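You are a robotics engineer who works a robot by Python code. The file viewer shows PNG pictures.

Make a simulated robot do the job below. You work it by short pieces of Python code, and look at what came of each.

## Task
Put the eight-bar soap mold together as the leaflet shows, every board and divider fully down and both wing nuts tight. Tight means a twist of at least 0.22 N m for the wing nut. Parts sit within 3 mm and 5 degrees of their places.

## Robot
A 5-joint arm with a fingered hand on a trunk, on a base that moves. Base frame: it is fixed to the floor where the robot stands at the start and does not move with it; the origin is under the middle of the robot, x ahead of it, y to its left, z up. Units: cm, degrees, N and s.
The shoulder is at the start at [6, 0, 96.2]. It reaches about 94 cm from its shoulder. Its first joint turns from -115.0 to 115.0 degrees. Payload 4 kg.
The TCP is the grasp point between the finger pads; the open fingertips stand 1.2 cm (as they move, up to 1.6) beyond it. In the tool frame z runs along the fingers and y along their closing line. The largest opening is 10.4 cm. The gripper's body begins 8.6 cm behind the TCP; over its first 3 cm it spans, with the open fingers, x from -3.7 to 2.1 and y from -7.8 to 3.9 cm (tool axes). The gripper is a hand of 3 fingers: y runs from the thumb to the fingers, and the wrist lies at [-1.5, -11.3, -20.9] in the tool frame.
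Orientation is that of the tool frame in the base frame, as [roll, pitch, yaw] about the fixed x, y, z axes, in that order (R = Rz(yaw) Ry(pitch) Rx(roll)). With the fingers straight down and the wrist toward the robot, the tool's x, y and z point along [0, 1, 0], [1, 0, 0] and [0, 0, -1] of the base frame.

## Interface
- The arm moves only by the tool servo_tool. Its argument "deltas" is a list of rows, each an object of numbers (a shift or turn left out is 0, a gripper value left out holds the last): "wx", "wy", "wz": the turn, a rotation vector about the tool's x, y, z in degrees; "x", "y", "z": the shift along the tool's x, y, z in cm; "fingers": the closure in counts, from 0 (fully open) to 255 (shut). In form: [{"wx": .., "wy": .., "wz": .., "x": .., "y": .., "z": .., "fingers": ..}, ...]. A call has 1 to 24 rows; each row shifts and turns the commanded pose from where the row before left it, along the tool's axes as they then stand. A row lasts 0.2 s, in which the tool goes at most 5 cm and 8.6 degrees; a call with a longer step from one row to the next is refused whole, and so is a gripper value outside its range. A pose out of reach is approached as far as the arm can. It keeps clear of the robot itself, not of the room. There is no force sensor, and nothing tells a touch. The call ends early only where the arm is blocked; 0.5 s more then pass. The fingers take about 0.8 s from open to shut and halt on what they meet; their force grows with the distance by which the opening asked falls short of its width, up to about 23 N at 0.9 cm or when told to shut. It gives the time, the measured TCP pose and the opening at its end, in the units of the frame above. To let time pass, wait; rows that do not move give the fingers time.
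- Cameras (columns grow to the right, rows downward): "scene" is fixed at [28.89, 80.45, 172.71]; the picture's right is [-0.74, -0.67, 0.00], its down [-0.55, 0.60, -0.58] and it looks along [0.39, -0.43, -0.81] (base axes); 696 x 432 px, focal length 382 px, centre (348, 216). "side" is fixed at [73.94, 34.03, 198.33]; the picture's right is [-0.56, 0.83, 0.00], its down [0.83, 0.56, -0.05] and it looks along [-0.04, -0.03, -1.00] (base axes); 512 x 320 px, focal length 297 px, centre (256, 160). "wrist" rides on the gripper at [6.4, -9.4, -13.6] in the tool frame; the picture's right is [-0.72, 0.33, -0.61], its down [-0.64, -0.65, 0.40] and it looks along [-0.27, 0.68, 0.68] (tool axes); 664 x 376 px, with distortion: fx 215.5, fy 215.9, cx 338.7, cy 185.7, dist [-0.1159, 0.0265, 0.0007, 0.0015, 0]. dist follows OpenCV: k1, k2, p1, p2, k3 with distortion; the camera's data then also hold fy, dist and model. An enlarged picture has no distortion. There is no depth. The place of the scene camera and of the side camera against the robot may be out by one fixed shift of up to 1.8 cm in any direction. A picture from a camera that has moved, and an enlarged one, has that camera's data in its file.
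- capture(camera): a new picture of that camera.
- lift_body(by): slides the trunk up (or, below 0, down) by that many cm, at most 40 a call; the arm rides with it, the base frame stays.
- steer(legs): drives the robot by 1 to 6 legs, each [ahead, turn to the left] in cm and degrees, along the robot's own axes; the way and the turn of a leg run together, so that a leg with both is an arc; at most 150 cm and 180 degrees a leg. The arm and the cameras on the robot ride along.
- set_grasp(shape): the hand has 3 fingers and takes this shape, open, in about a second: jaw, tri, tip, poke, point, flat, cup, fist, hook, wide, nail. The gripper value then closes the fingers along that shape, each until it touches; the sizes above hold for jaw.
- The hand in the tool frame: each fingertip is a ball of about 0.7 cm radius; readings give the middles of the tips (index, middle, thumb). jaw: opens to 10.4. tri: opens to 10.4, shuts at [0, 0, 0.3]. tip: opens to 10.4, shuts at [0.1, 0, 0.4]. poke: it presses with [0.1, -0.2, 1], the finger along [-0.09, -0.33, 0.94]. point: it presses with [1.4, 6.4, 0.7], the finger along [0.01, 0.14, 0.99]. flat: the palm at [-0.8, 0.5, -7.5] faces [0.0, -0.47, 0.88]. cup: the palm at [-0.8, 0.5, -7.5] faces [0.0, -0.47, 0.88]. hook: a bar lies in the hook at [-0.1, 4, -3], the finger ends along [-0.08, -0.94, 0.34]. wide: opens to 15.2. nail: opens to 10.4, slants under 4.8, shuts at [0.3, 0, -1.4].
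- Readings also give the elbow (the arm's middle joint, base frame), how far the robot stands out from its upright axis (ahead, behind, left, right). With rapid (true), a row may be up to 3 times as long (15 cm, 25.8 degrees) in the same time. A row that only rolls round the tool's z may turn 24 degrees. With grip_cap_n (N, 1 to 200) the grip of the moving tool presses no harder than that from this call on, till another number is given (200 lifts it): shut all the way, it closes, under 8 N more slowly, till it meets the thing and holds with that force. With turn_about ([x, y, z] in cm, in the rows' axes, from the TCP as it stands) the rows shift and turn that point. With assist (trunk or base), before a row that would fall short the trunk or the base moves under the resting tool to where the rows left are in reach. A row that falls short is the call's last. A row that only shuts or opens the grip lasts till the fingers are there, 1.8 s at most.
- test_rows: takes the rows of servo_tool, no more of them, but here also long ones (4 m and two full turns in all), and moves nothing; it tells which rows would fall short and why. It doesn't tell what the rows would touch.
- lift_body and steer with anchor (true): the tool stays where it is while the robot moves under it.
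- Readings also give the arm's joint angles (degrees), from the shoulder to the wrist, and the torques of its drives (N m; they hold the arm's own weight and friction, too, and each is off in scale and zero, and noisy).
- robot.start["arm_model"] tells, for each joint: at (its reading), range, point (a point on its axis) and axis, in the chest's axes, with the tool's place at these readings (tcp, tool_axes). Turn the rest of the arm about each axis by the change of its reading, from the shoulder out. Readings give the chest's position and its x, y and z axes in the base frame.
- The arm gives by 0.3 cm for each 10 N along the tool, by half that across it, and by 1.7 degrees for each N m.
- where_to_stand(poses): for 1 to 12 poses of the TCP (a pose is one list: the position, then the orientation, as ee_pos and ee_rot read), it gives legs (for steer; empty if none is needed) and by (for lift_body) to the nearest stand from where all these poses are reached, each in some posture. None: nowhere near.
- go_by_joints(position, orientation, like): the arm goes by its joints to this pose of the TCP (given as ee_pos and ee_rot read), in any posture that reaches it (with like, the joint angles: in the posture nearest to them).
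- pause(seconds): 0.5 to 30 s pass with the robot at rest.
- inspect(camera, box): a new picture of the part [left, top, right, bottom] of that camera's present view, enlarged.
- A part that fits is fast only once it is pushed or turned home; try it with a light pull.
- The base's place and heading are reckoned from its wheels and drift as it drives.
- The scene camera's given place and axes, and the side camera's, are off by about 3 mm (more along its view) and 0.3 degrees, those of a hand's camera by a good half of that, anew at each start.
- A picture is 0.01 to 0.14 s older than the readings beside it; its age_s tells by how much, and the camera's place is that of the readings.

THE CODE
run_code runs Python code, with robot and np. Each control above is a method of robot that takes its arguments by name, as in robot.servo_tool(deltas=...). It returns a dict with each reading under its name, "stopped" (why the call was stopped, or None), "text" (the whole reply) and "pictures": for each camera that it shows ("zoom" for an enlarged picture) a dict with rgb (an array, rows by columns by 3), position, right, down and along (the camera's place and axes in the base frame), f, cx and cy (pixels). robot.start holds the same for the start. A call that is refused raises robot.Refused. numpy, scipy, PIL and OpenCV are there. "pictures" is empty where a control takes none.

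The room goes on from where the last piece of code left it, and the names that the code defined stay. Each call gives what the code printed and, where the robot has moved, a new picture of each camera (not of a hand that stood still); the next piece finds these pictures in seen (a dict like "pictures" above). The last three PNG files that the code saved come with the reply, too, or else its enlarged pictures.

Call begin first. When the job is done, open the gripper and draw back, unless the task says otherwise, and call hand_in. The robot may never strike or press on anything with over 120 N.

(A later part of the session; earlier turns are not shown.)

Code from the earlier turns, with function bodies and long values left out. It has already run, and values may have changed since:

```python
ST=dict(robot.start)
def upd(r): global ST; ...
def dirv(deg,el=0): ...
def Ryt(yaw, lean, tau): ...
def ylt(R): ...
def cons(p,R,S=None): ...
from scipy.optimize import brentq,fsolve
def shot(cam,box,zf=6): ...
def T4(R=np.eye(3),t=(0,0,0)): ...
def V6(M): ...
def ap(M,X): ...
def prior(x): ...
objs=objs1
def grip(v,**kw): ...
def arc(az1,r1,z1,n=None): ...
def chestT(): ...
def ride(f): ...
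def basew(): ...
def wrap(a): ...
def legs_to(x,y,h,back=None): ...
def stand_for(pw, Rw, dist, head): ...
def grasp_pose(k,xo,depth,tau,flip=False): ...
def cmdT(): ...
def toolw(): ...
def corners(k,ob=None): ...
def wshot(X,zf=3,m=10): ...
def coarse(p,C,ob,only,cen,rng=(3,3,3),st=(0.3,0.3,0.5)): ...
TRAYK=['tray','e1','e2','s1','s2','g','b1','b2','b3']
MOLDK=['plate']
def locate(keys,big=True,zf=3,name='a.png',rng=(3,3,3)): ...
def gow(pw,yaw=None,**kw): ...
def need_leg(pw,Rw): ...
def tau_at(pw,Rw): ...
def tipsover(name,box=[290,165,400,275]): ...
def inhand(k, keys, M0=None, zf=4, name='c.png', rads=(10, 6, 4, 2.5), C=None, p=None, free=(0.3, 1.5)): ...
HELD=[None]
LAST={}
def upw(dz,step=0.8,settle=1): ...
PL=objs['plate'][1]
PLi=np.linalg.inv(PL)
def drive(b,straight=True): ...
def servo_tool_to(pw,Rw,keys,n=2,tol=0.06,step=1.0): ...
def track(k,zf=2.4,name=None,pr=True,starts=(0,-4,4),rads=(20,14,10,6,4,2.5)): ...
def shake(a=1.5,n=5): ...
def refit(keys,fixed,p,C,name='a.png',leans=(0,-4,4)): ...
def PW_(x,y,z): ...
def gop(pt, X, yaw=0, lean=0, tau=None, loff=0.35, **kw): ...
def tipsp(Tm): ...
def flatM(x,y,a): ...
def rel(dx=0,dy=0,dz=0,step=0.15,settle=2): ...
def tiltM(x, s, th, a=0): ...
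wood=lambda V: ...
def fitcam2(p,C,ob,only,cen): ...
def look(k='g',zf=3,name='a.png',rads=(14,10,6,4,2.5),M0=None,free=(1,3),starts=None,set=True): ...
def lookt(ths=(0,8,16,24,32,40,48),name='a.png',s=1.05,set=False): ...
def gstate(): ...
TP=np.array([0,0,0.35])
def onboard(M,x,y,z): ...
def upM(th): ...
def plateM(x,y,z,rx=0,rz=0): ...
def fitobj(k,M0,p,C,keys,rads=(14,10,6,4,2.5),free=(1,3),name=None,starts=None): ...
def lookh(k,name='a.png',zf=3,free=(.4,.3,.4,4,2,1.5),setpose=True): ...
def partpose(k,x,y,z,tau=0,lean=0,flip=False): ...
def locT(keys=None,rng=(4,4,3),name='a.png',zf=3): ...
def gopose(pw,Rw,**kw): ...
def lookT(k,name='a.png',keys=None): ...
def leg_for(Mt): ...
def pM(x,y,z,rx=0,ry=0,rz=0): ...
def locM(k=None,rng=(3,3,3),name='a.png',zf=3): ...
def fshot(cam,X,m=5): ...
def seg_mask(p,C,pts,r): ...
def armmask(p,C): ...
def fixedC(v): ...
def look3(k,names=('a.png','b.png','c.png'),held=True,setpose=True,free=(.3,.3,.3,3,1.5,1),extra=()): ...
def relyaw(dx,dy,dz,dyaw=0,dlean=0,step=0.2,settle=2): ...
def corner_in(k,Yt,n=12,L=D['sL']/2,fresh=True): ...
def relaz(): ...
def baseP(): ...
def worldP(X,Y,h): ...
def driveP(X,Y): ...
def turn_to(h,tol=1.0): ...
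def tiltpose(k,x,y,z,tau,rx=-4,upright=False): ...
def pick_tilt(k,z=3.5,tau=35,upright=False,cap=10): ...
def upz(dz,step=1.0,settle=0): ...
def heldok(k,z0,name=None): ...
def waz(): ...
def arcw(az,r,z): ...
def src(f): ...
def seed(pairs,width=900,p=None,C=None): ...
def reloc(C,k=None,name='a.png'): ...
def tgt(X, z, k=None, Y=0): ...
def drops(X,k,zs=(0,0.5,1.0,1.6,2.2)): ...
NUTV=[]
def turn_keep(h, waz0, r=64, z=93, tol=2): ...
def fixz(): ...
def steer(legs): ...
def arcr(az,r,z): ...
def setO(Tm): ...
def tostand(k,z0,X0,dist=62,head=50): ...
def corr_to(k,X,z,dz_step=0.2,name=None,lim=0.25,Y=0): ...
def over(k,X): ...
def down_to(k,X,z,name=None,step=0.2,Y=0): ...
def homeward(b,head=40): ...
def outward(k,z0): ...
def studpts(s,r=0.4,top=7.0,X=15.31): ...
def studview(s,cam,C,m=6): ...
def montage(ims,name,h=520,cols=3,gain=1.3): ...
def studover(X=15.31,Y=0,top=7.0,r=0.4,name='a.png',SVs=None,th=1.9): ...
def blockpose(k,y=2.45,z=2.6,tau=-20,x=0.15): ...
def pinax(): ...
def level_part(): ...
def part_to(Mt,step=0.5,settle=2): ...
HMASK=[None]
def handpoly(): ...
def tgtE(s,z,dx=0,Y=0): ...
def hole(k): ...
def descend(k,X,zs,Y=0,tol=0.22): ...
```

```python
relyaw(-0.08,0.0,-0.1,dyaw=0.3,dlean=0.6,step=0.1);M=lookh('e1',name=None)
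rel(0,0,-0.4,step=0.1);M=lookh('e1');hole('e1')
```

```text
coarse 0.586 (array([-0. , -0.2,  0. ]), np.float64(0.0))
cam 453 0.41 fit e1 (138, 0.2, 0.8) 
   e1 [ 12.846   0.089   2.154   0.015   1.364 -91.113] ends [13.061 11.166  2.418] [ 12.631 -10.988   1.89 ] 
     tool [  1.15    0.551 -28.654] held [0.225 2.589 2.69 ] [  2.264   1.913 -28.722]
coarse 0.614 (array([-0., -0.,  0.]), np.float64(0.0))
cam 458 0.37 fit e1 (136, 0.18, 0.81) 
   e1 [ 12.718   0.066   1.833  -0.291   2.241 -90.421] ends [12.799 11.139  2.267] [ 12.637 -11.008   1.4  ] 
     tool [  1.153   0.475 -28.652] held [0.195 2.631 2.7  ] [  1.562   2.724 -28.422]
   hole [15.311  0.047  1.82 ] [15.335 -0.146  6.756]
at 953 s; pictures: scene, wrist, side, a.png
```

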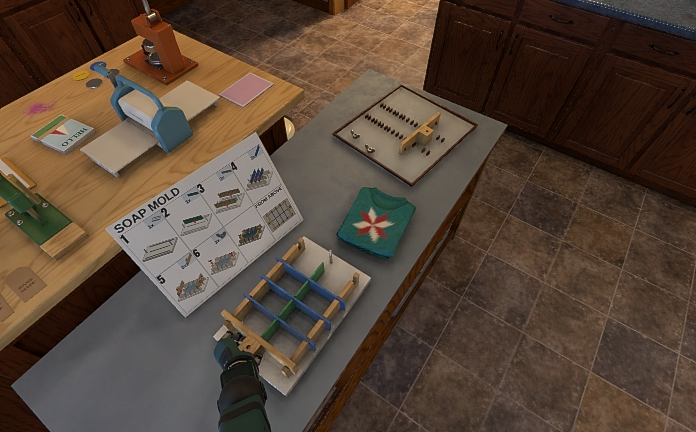

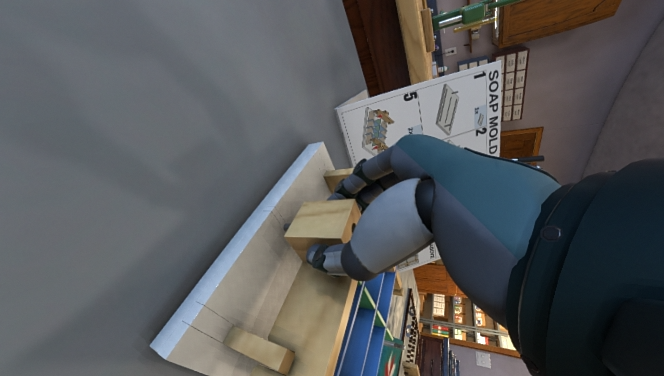

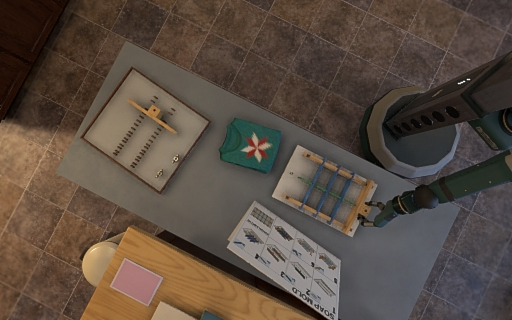

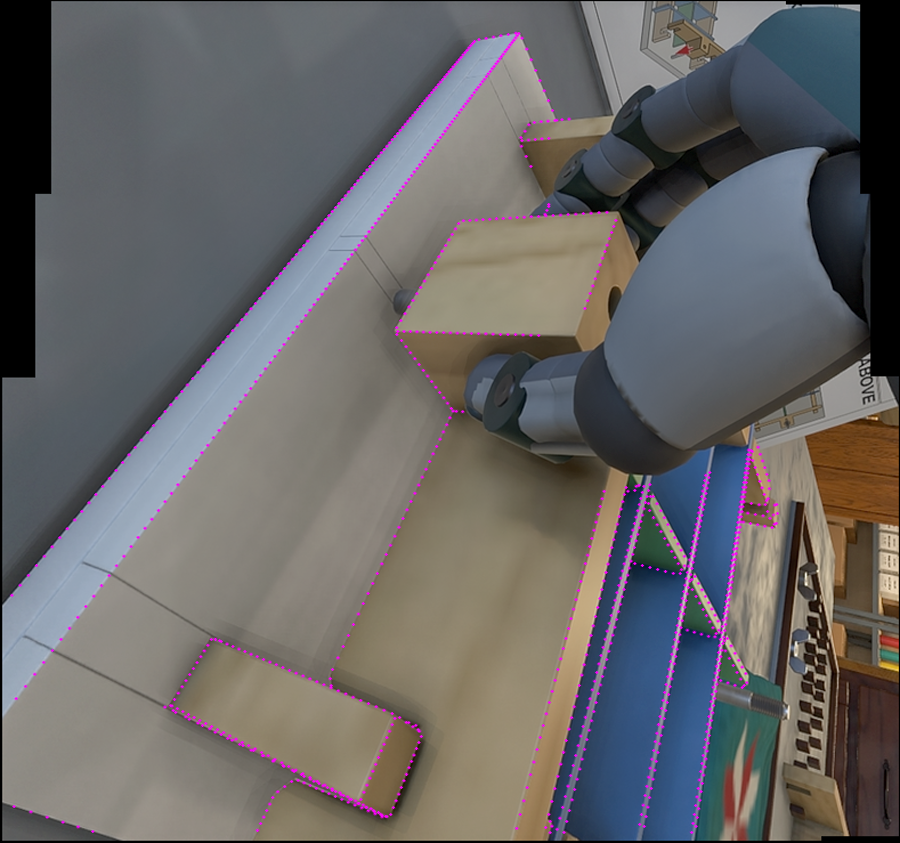

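```python
relyaw(0.0,-0.02,-0.15,dlean=1.6,step=0.05);M=lookh('e1');hole('e1')
```

```text
coarse 0.493 (array([ 0.2, -0.2,  0. ]), np.float64(0.5))
cam 452 0.38 fit e1 (137, 0.19, 0.8) 
   e1 [ 12.787  -0.029   1.505   0.307   0.137 -90.135] ends [12.813 11.053  1.532] [ 12.761 -11.111   1.479] 
     tool [  0.926   2.171 -29.425] held [0.216 2.631 2.7  ] [  1.074   2.303 -29.734]
   hole [15.38  -0.035  1.519] [15.354 -0.047  6.459]
at 955 s; pictures: scene, wrist, side, a.png
```

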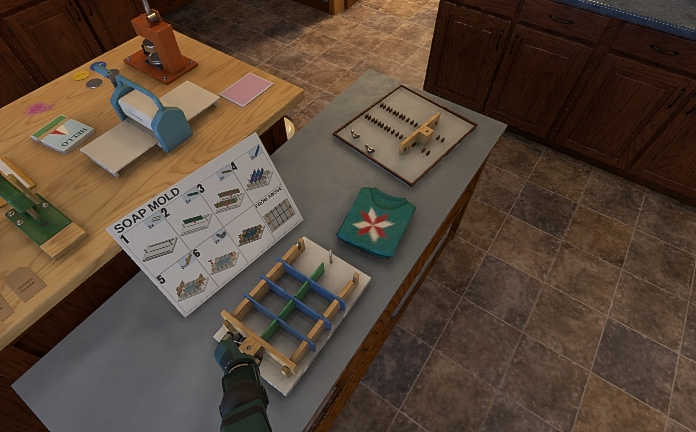

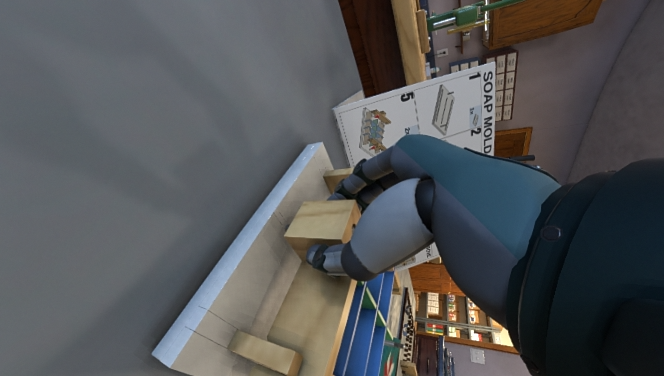

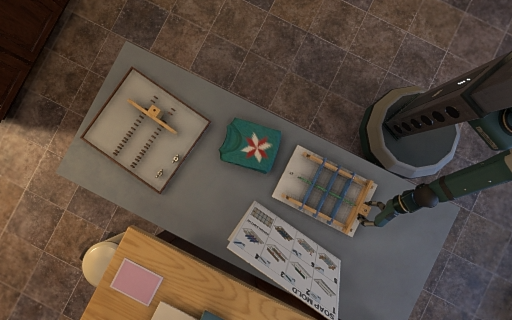

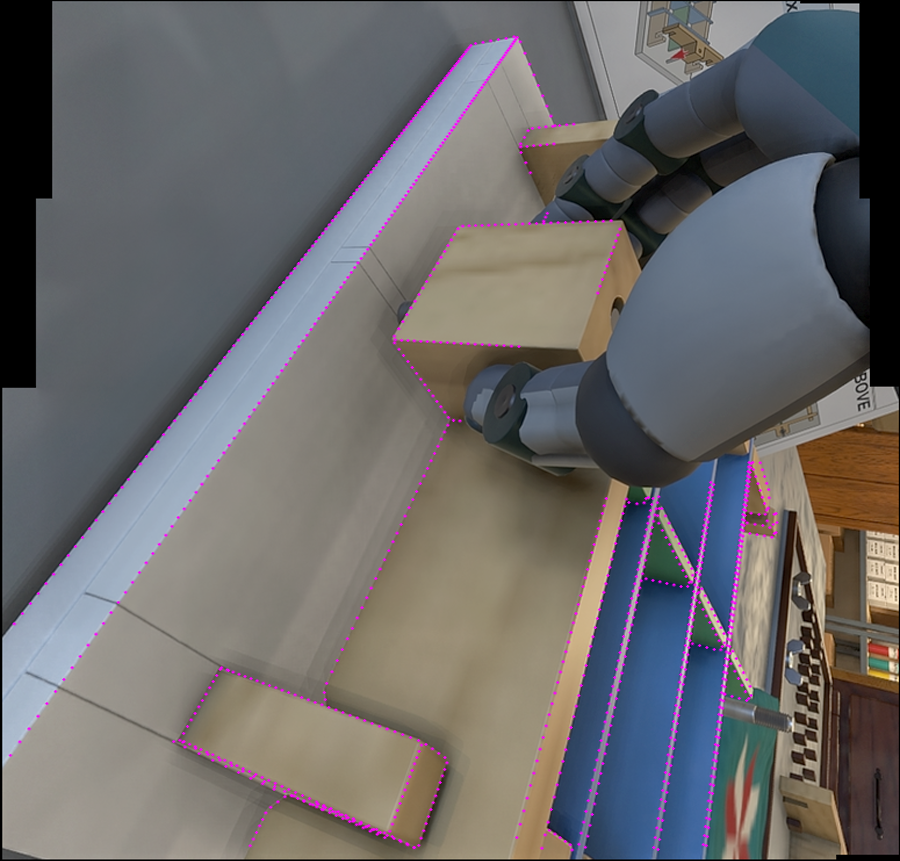

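```python
ok=descend('e1',12.75,[0.7,0.0],Y=0.0,tol=0.25)
if ok:
    grip(115);upw(1.0,0.4,0)
    rel(2.0,0,4,step=1.0,settle=0);rel(2,3,4,step=2,settle=2);HMASK[0]=None
    M=look3('e1',held=False,names=('a.png','b.png',None))
    for k in MOLDK[1:]: print(k,V6(PLi@objs[k][1]))
```

```text
coarse 0.571 (array([-0. , -0.2,  0. ]), np.float64(0.0))
cam 459 0.38 fit e1 (140, 0.18, 0.83) 
   e1 [ 12.803  -0.028   0.654   0.821  -0.304 -90.11 ] ends [12.824 11.053  0.596] [ 12.782 -11.11    0.713] 
     tool [  1.076   2.361 -29.708] held [0.218 2.634 2.71 ] [  1.216   2.04  -30.524]
   hole [15.396 -0.033  0.692] [15.325 -0.007  5.631]
coarse 0.618 (array([-0., -0.,  0.]), np.float64(0.0))
cam 456 0.36 fit e1 (106, 0.2, 0.63) 
   e1 [ 12.739  -0.014   0.095   0.319  -0.451 -90.207] ends [12.779 11.067  0.007] [ 12.698 -11.096   0.182] 
     tool [  1.063   2.379 -29.824] held [0.211 2.61  2.715] [  1.28    1.922 -30.133]
   hole [15.332 -0.024  0.109] [15.304  0.015  5.049]
115 w 5.68 [[0.49, 3.62, 0.37], [-1.08, 3.64, 0.4], [-0.05, -3.73, 0.35]]
coarse 0.661 (array([-0. , -0.2,  0. ]), np.float64(0.0))
cam 500 0.34 =>  e1 [ 12.756   0.053   0.04    0.08   -0.072 -90.046] ends [12.765 11.135  0.026] [ 12.747 -11.029   0.055] 
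      [(144, 0.3), (244, 0.22), (160, 0.37)] [(243, 0.23), (561, 0.17), (367, 0.16)] plate shift [0.242 0.154 0.02 ]
g [ 0.002 -0.002 -0.96   0.069  0.     0.   ]
s2 [ 0.017 -9.145 -0.933 -0.459  0.017 -0.028]
s1 [ 0.028  9.126 -0.931 -0.202  0.093 -0.079]
b1 [ -6.143   0.051   0.071   0.049  -0.089 -90.086]
b3 [  0.03    0.048   0.069  -0.026   0.008 -89.955]
b2 [  6.21    0.038   0.052  -0.058   0.031 -89.994]
at 962 s; pictures: scene, wrist, side, a.png, b.png
```

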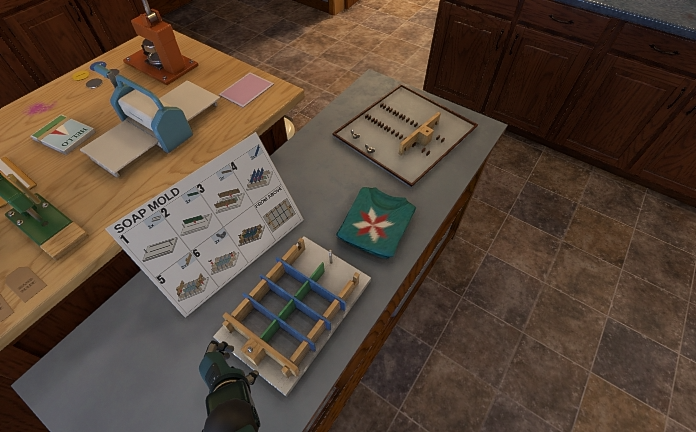

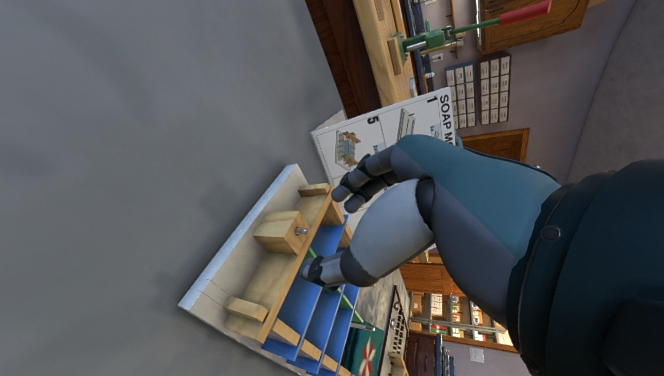

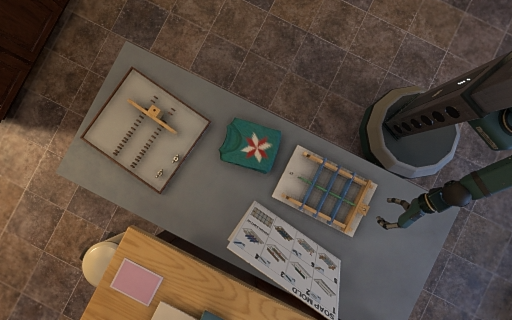

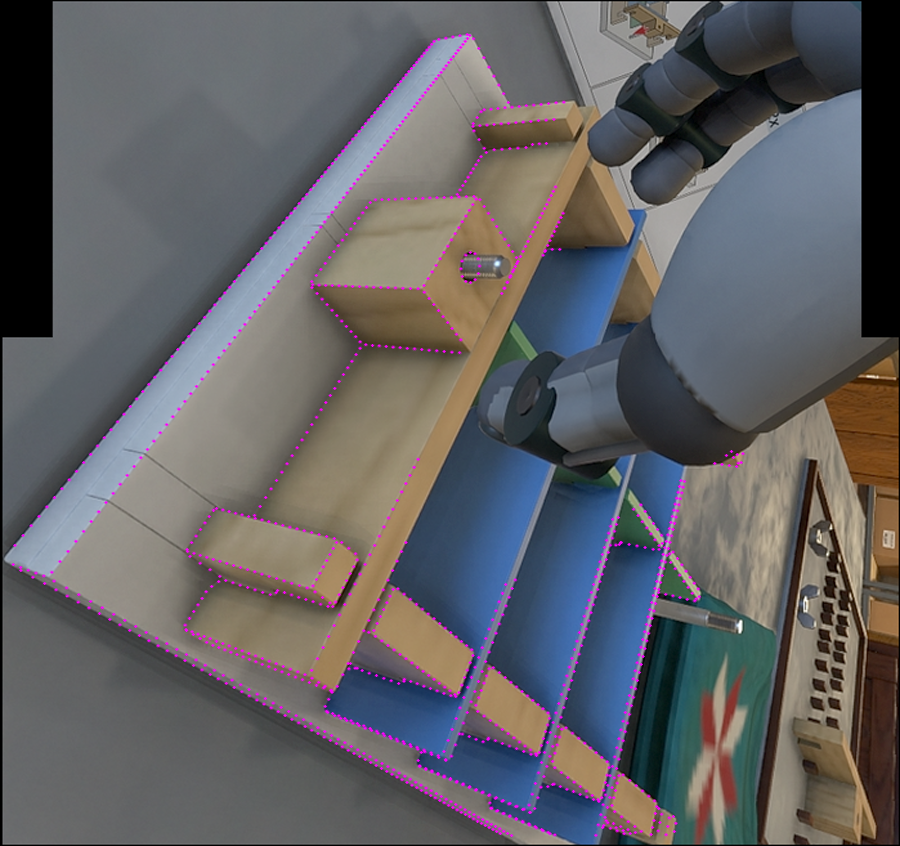

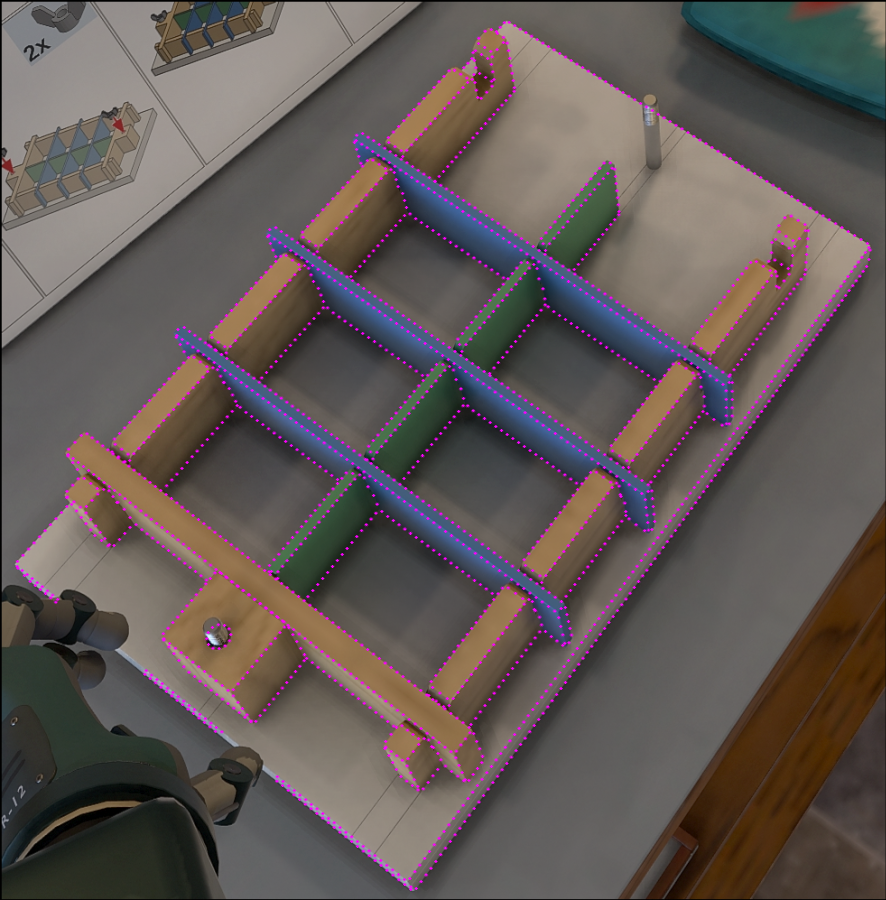

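```python
MOLDK.append('e1')
def apose(k,x=0.7,z=3.35,tau=-35,y=1.55):
    M=objs[k][1];R=M[:3,:3]@Ryt(-90,0,tau);return ap(M,np.array([[x,y,z]],float))[0]-R@TP,R
pg,Rg=apose('e2');b=stand_for(pg,Rg,63,50);bp=ap(PLi,np.array([[b[0],b[1],0]]))[0][:2];print(pg,ylt(Rg),b,bp)
upz(97-toolw()[2,3],step=2.5);arcr(-95,56,97)
driveP(*bp);turn_to(70,3);arcr(-87,60,97);turn_to(50,2)
gopose(pg+[-5,4,12],Rg,step=3)
p,C=locT(rng=(6,6,4));print(tau_at(pg,Rg),baseP())
```

```text
[ 77.763 -11.437  80.48 ] [ -0.802  -0.054 -34.997] [13.153 33.766 50.   ] [-20.589  55.119]
base [ 13.174  33.28  100.592] wanted [13.153 33.767  0.   ]
plate frame [-21.074  55.161 100.592]
coarse 0.622 (array([ 0.6, -1.8,  0. ]), np.float64(0.5))
coarse 0.632 (array([-0., -0.,  0.]), np.float64(0.0))
cam 648 0.25 tool [72.316 -5.896 92.049] [ -1.12    0.683 -33.366] was [72.763 -7.437 92.48 ] [ -0.802   0.559 -34.913] base [12.859 35.142 49.582]
-35.891596621393376 [-19.186  55.237  49.582]
at 978 s; pictures: scene, wrist, side, a.png
```

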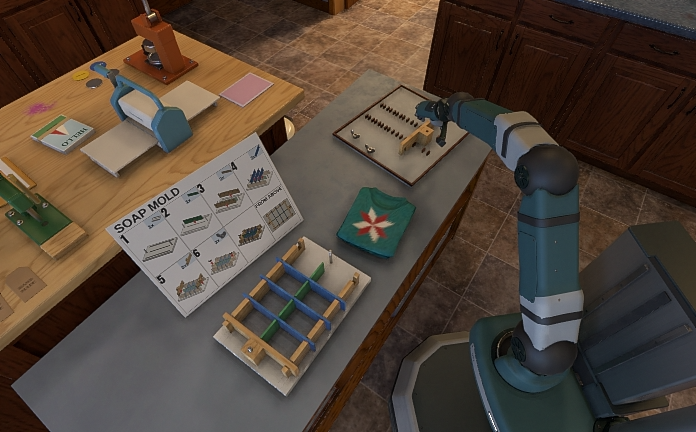

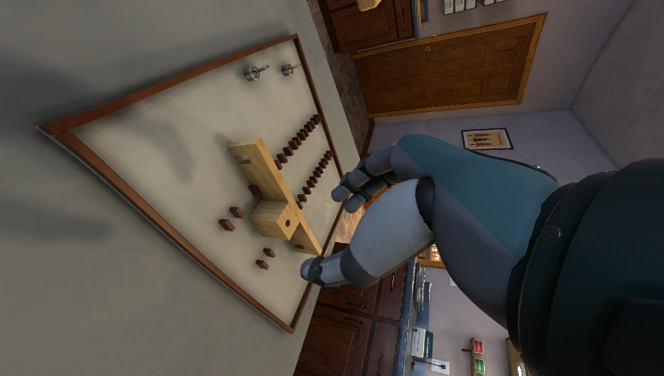

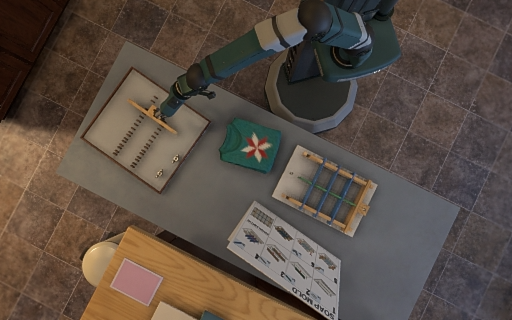

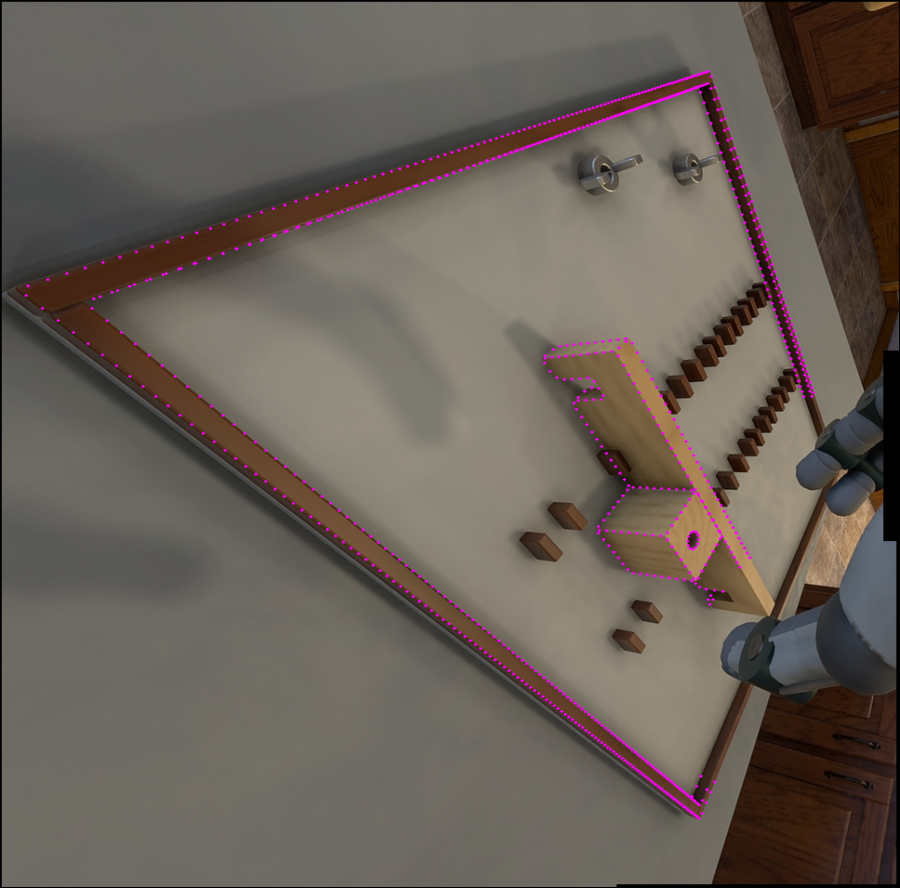

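```python
pn=shot('wrist',[235,50,310,95],6);NUTV.append((pn,LAST['C'].copy()))
grip(102)
pg,Rg=apose('e2',tau=-35.5)
gopose(pg+[0,0,4.5],Rg,step=2,settle=2);locT(rng=(1.5,1.5,1),name=None)
gopose(pg+[0,0,3.2],Rg,step=0.6,settle=2);locT(rng=None,name=None)
gopose(pg,Rg,step=0.5,settle=2);locT(rng=None,name='b.png');print('wanted',pg,ylt(Rg))
print(ap(np.linalg.inv(objs['e2'][1])@LAST['Tm'],np.array(ST['fingertips'])))
tipsover('a.png',[270,150,410,300]);
```

```text
102 w 6.19 [[0.56, 3.83, 0.47], [-1.09, 3.76, 0.43], [0.01, -3.85, 0.32]]
coarse 0.633 (array([-0.3, -0.3,  0. ]), np.float64(-0.5))
coarse 0.643 (array([-0., -0.,  0.]), np.float64(0.0))
cam 1034 0.59 tool [ 78.075 -11.37   84.977] [ -0.549  -0.141 -34.336] was [ 77.763 -11.434  84.978] [ -0.802  -0.179 -35.788] base [12.953 34.912 49.836]
coarse 0.541 (array([ 0.2, -0.2,  0. ]), np.float64(0.0))
cam 1033 0.16 tool [ 77.626 -11.328  83.675] [ -0.918   0.059 -34.191] was [ 77.763 -11.434  83.678] [ -0.802  -0.092 -35.739] base [12.928 35.144 49.72 ]
coarse 0.506 (array([-0.2, -0.2,  0. ]), np.float64(-0.5))
cam 784 0.38 tool [ 77.862 -11.203  80.746] [ -0.75    0.009 -35.939] was [ 77.763 -11.434  80.478] [ -0.802  -0.205 -35.818] base [12.985 35.317 49.772]
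wanted [ 77.763 -11.434  80.478] [ -0.802  -0.054 -35.497]
[[ 1.317 -2.376  3.198]
 [ 0.005 -2.306  4.198]
 [ 0.953  5.304  3.633]]
[[0.56, 3.83, 0.47], [-1.09, 3.76, 0.43], [0.01, -3.85, 0.32]]
at 983 s; pictures: scene, wrist, side, b.png, a.png
```

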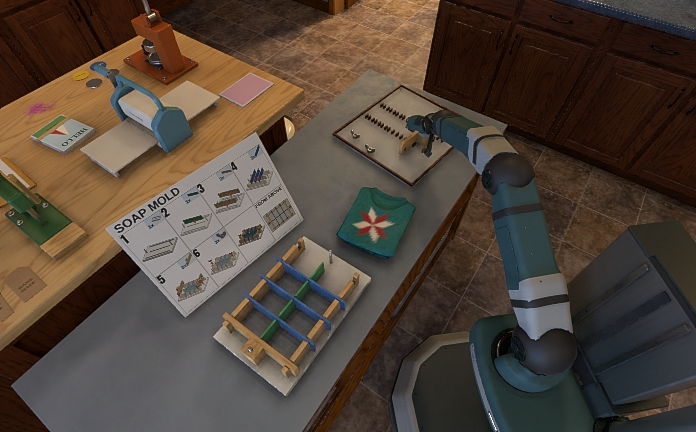

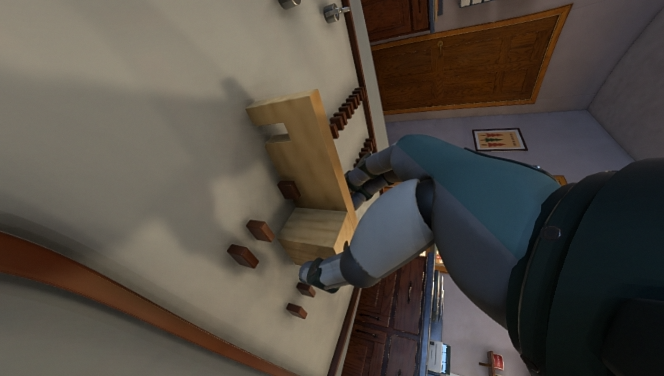

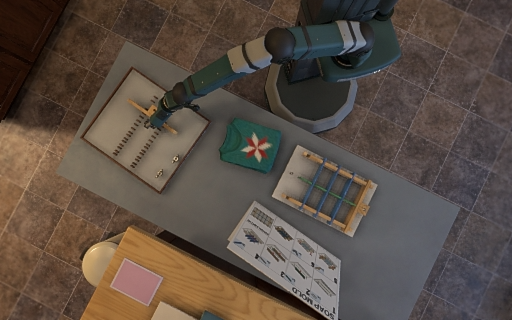

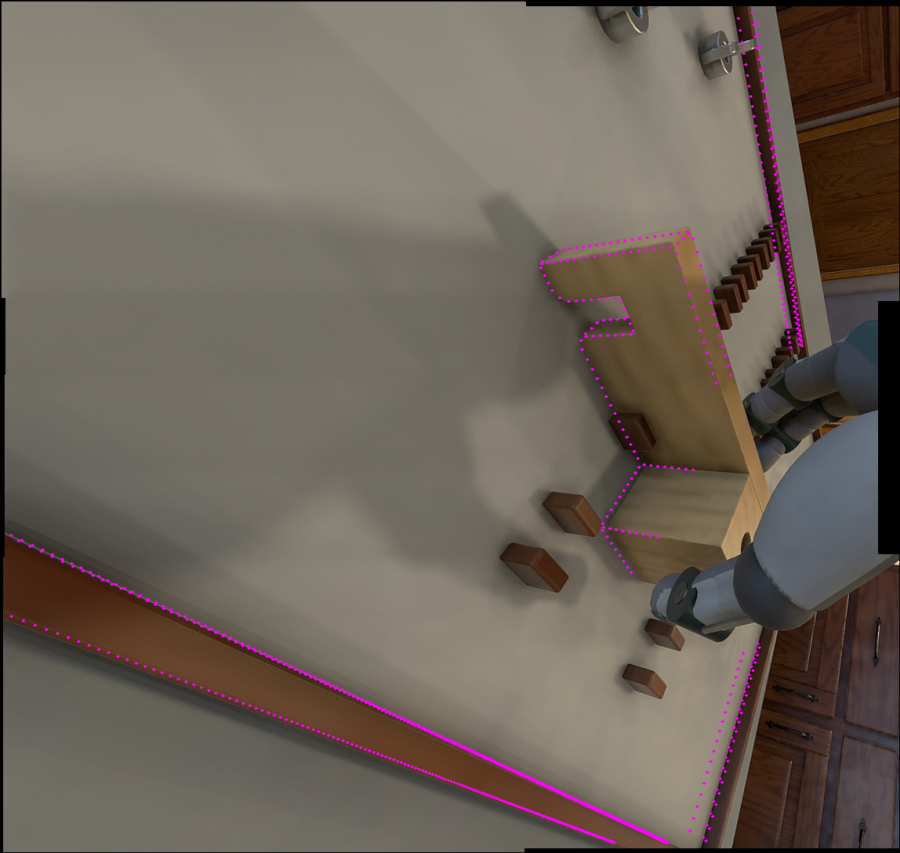

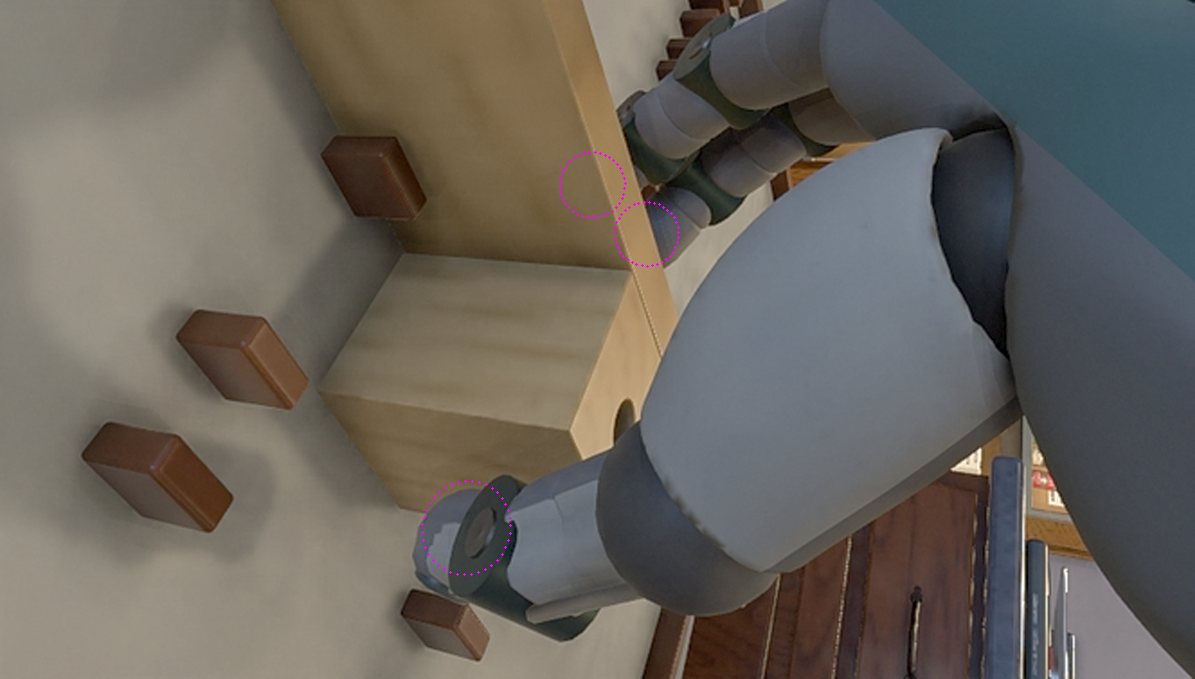

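```python
pg,Rg=apose('e2',tau=-34.3);Tm=T4(Rg,pg);setO(Tm);LAST['Tm']=Tm
HELD[0]=np.linalg.inv(Tm)@objs['e2'][1]
HMASK[0]=[(298,272),(304,258),(318,250),(341,244),(344,226),(352,210),(346,200),(341,180),(345,168),(356,156),(378,151),(405,132),(470,146),(560,178),(620,160),(620,376),(525,376),(505,335),(465,300),(432,248),(375,280),(345,292),(318,290),(304,284)]
grip(255,grip_cap_n=14);upw(0.6,0.3);track('e2')
upd(robot.pause(seconds=3));track('e2',name='b.png')
```

```text
255 w 4.13 [[0.64, 2.73, 0.4], [-1.07, 2.75, 0.44], [0.03, -2.9, 0.26]]
t 985.7 tip point in part [0.828 1.412 3.311] ylt [-89.93    0.281 -33.707] {(0, 'e2'): (228, 0.34)} [[0.64, 2.73, 0.4], [-1.07, 2.75, 0.44], [0.03, -2.9, 0.26]]
t 988.7 tip point in part [0.825 1.405 3.304] ylt [-89.843   0.29  -33.718] {(0, 'e2'): (228, 0.37)} [[0.64, 2.73, 0.4], [-1.07, 2.75, 0.44], [0.03, -2.9, 0.26]]
at 989 s; pictures: scene, wrist, side, b.png
```

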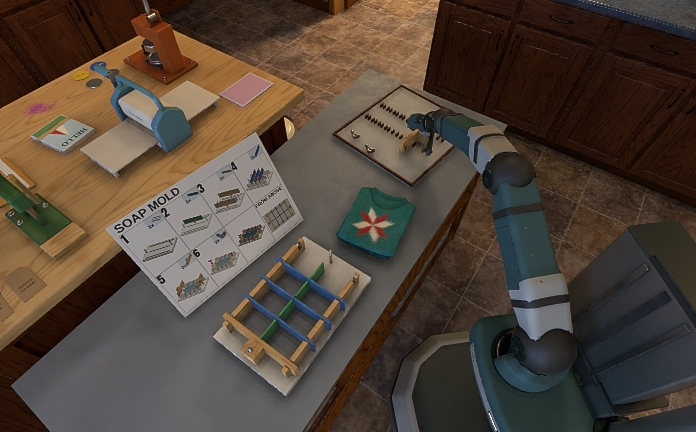

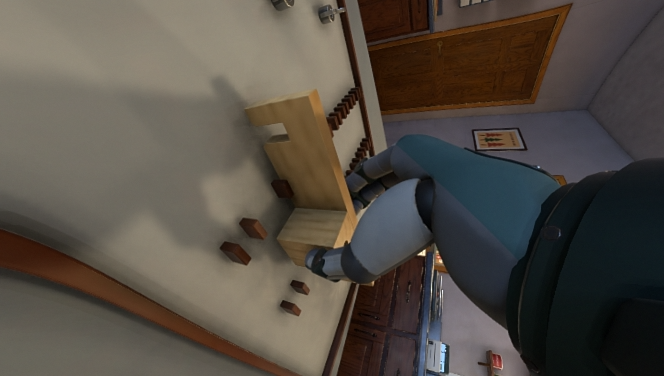

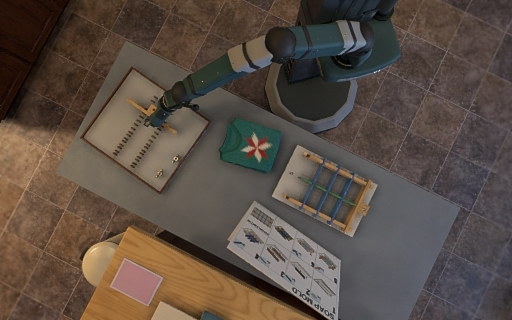

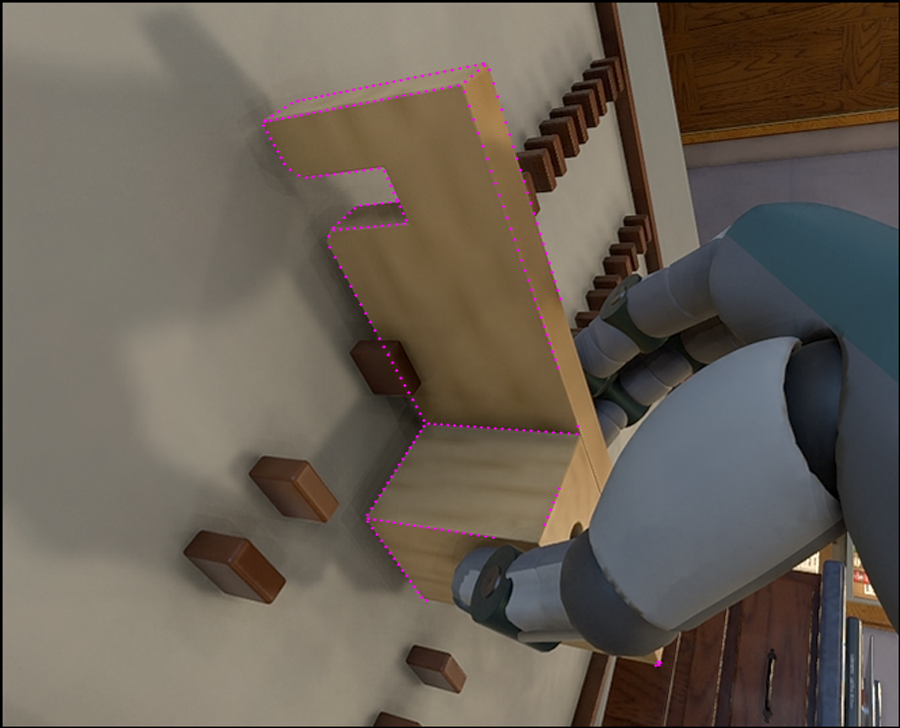

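```python
upw(2,0.5,0);upw(9.5,1.5,1);track('e2');TRAYK.remove('e2');fixz()
Mt=tgtE(-1,4);Td=Mt@np.linalg.inv(HELD[0]);print(ylt(Td[:3,:3]))
b=stand_for(Td[:3,3],Td[:3,:3],64,100);bp=ap(PLi,np.array([[b[0],b[1],0]]))[0][:2];print(bp)
arcw(-30,58,92.5);turn_keep(97,0,52,92.5,tol=4);arcr(-70,54,92.5);track('e2')
driveP(*bp);track('e2')
arcw(55,66,92.5)
Td=tgtE(-1,10.5)@np.linalg.inv(HELD[0]);gopose(Td[:3,3]+PL[:3,:3]@[-2,3,0],Td[:3,:3],step=2.5)
track('e2');locM('e2',rng=(5,5,4));print(baseP(),leg_for(Mt))
```

```text
t 992.2 tip point in part [0.833 1.419 3.315] ylt [-89.916   0.236 -33.845] {(0, 'e2'): (230, 0.25)} [[0.64, 2.73, 0.4], [-1.07, 2.75, 0.44], [0.03, -2.9, 0.26]]
[ 97.354   0.236 -33.845]
[-83.179  48.977]
t 1004.6 tip point in part [0.827 1.367 3.305] ylt [-89.318   0.484 -35.979] {(0, 'e2'): (197, 0.33)} [[0.64, 2.6, 0.42], [-1.2, 2.72, 0.34], [0.05, -2.87, 0.27]]
STOPPED: stopped in leg 1: the robot was blocked (the scanner: something stands in the base's way); the commanded pose is now the measured one
base [ 27.29  -23.782 104.854] wanted [ 27.167 -27.543   0.   ]
plate frame [-79.464  48.378 104.854]
t 1013.7 tip point in part [0.802 1.357 3.332] ylt [-89.922   0.621 -36.008] {(0, 'e2'): (224, 0.27)} [[0.64, 2.6, 0.42], [-1.03, 2.66, 0.39], [0.05, -2.87, 0.27]]
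t 1017.4 tip point in part [0.815 1.386 3.354] ylt [-89.619   1.169 -36.747] {(0, 'e2'): (222, 0.32)} [[0.64, 2.6, 0.42], [-1.03, 2.66, 0.39], [0.05, -2.87, 0.27]]
coarse 0.441 (array([0.4, 0.7, 0. ]), np.float64(1.5))
coarse 0.456 (array([-0., -0.,  0.]), np.float64(0.0))
cam 427 0.22 tool [62.532 43.598 93.075] [ 96.195   1.597 -33.985] was [63.283 44.707 92.797] [ 97.348   0.471 -34.886] base [ 25.173 -24.134 103.701]
[-79.544  50.524 103.701] -2.7265023305467713
at 1017 s; pictures: scene, wrist, side, a.png
```

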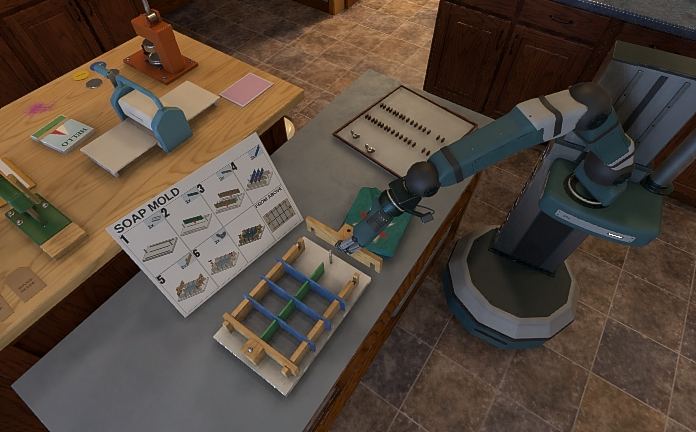

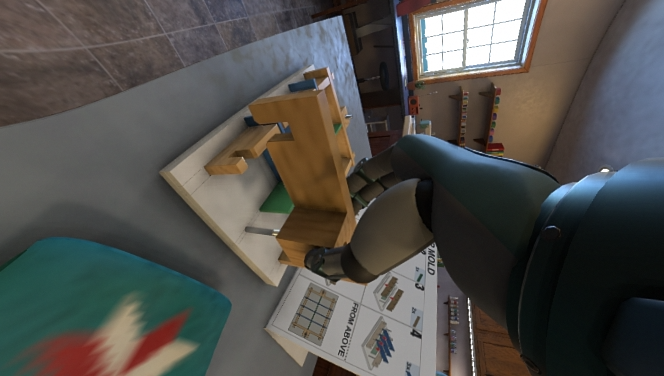

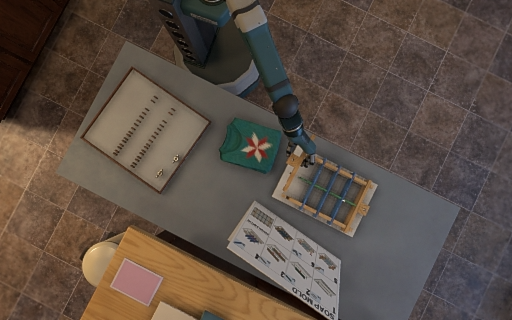

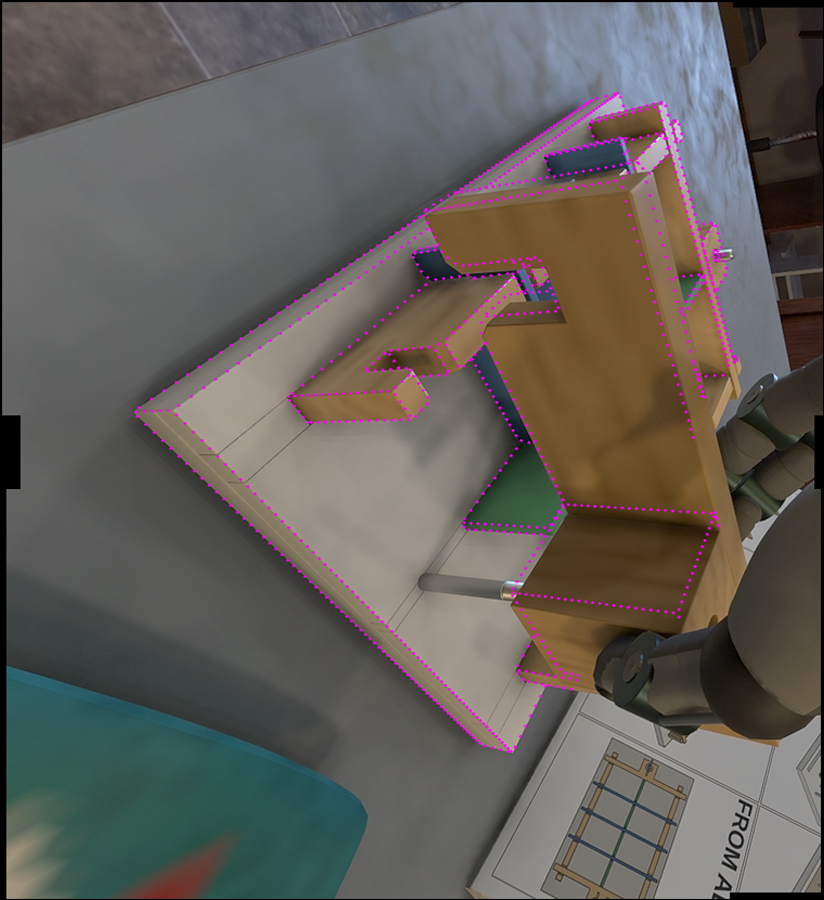

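```python
print(waz(),relaz(),{k:v for k,v in ST.items() if 'stand' in k or 'out' in k})
def head_for(Mt):
    Td=Mt@np.linalg.inv(HELD[0]);b=basew();return brentq(lambda h:cons(Td[:3,3],Td[:3,:3],np.r_[b[:2]+6*dirv(h)[:2],0]),b[2]-75,b[2]+45)
h=head_for(tgtE(-1,4));print(h)
w0=waz()
for i in range(2):
    e=(h-2-basew()[2])/(2-i);arcw(w0[0]-e,w0[1]-2,93);steer([[0,e]])
track('e2');locM('e2',rng=(3,3,3),name=None);print(baseP(),head_for(tgtE(-1,4)))
```

```text
(np.float64(57.93386838554687), np.float64(73.04671398701517)) -45.76731069675105 {"joints allow a turn about the tool's z of": [0.0, 0.0], 'stands out': [64.3, 28.6, 32.6, 54.2]}
82.02536529208551
t 1022.7 tip point in part [0.82  1.397 3.356] ylt [-89.621   1.044 -37.108] {(0, 'e2'): (224, 0.34)} [[0.64, 2.6, 0.42], [-1.03, 2.66, 0.39], [0.05, -2.87, 0.27]]
coarse 0.494 (array([-0. , -0.6,  0. ]), np.float64(0.0))
coarse 0.519 (array([-0. , -0.2,  0. ]), np.float64(-0.5))
cam 467 0.21 tool [64.057 42.489 93.394] [ 96.584   1.645 -34.442] was [63.835 42.088 93.44 ] [ 96.297   0.471 -34.886] base [ 25.72  -23.872  80.387]
[-79.354  49.947  80.387] 90.21595475032616
at 1023 s; pictures: scene, wrist, side, 3230_zoom.png, 3231_zoom.png, 3232_zoom.png
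```

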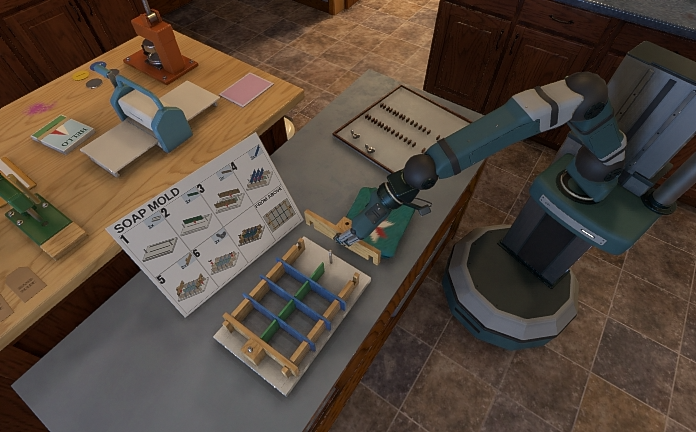

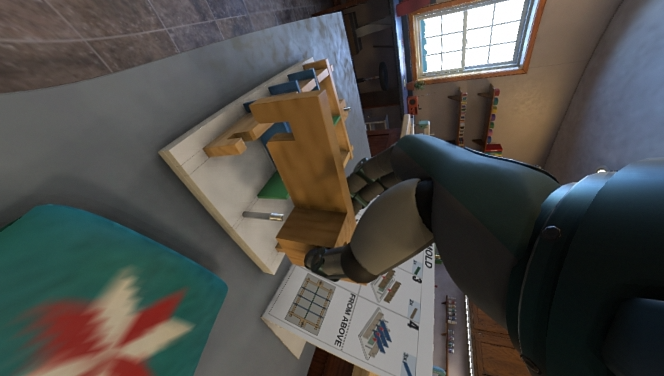

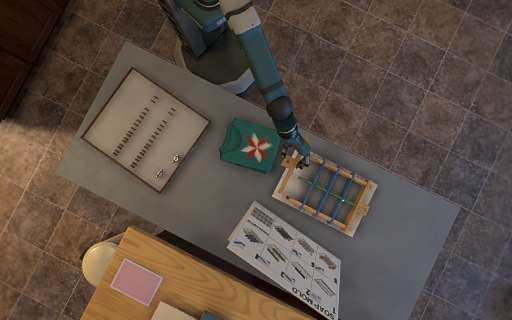

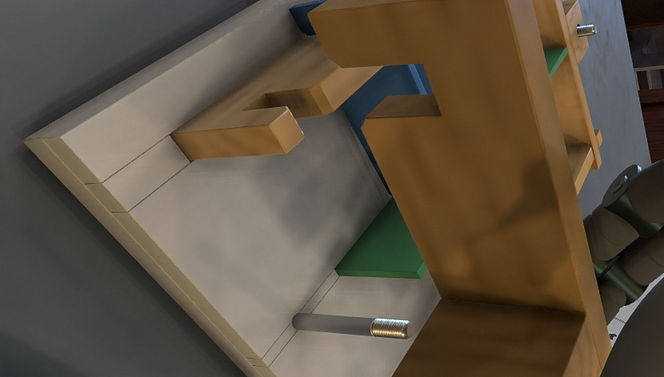

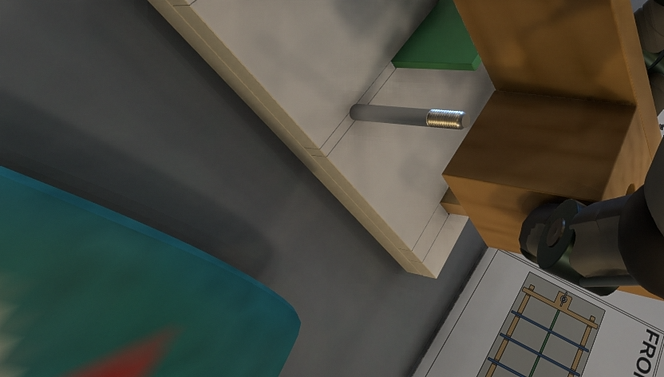

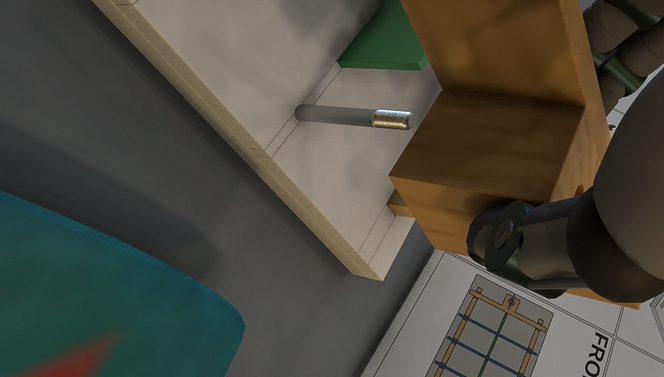

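```python
lookh('e2',name=None)
print(part_to(tgtE(-1,9.0),step=1.5,settle=0));print(part_to(tgtE(-1,7.3),step=0.8))
M=look3('e2');print('head',head_for(tgtE(-1,5)),basew()[2]);hole('e2')
```

```text
coarse 0.505 (array([-0. , -0.4,  0. ]), np.float64(0.0))
cam 484 0.22 fit e2 (206, 0.38, 0.95) 
   e2 [-16.948   2.635  11.057  -0.73   -2.614  89.015] ends [-17.138  -8.433  10.551] [-16.758  13.704  11.562] 
     tool [ 89.305   1.638 -34.437] held [0.818 1.394 3.357] [-89.636   0.894 -37.048]
-1.014649893044798
-1.0165066607774493
coarse 0.51 (array([-0. , -0.2,  0. ]), np.float64(0.0))
cam 658 0.24 fit e2 (193, 0.32, 0.94) 
   e2 [-12.772   0.138   7.294   0.835  -2.555  90.025] ends [-12.767 -10.933   6.8  ] [-12.777  11.208   7.788] 
     tool [ 90.466   0.714 -34.759] held [0.83  1.428 3.374] [-89.528   1.528 -37.322]
=>  e2 [-12.729   0.131   7.278   0.056  -2.626  90.294] ends [-12.672 -10.939   6.77 ] [-12.786  11.202   7.785] 
      [(194, 0.47), (193, 0.26), (84, 0.48)] [(360, 0.12), (554, 0.16), (286, 0.13)] plate shift [0.262 0.162 0.022]
head 99.36850300024099 80.56318780567644
   hole [-15.322   0.118   7.28 ] [-15.316  -0.108  12.215]
at 1026 s; pictures: scene, wrist, side, a.png, b.png, c.png
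```

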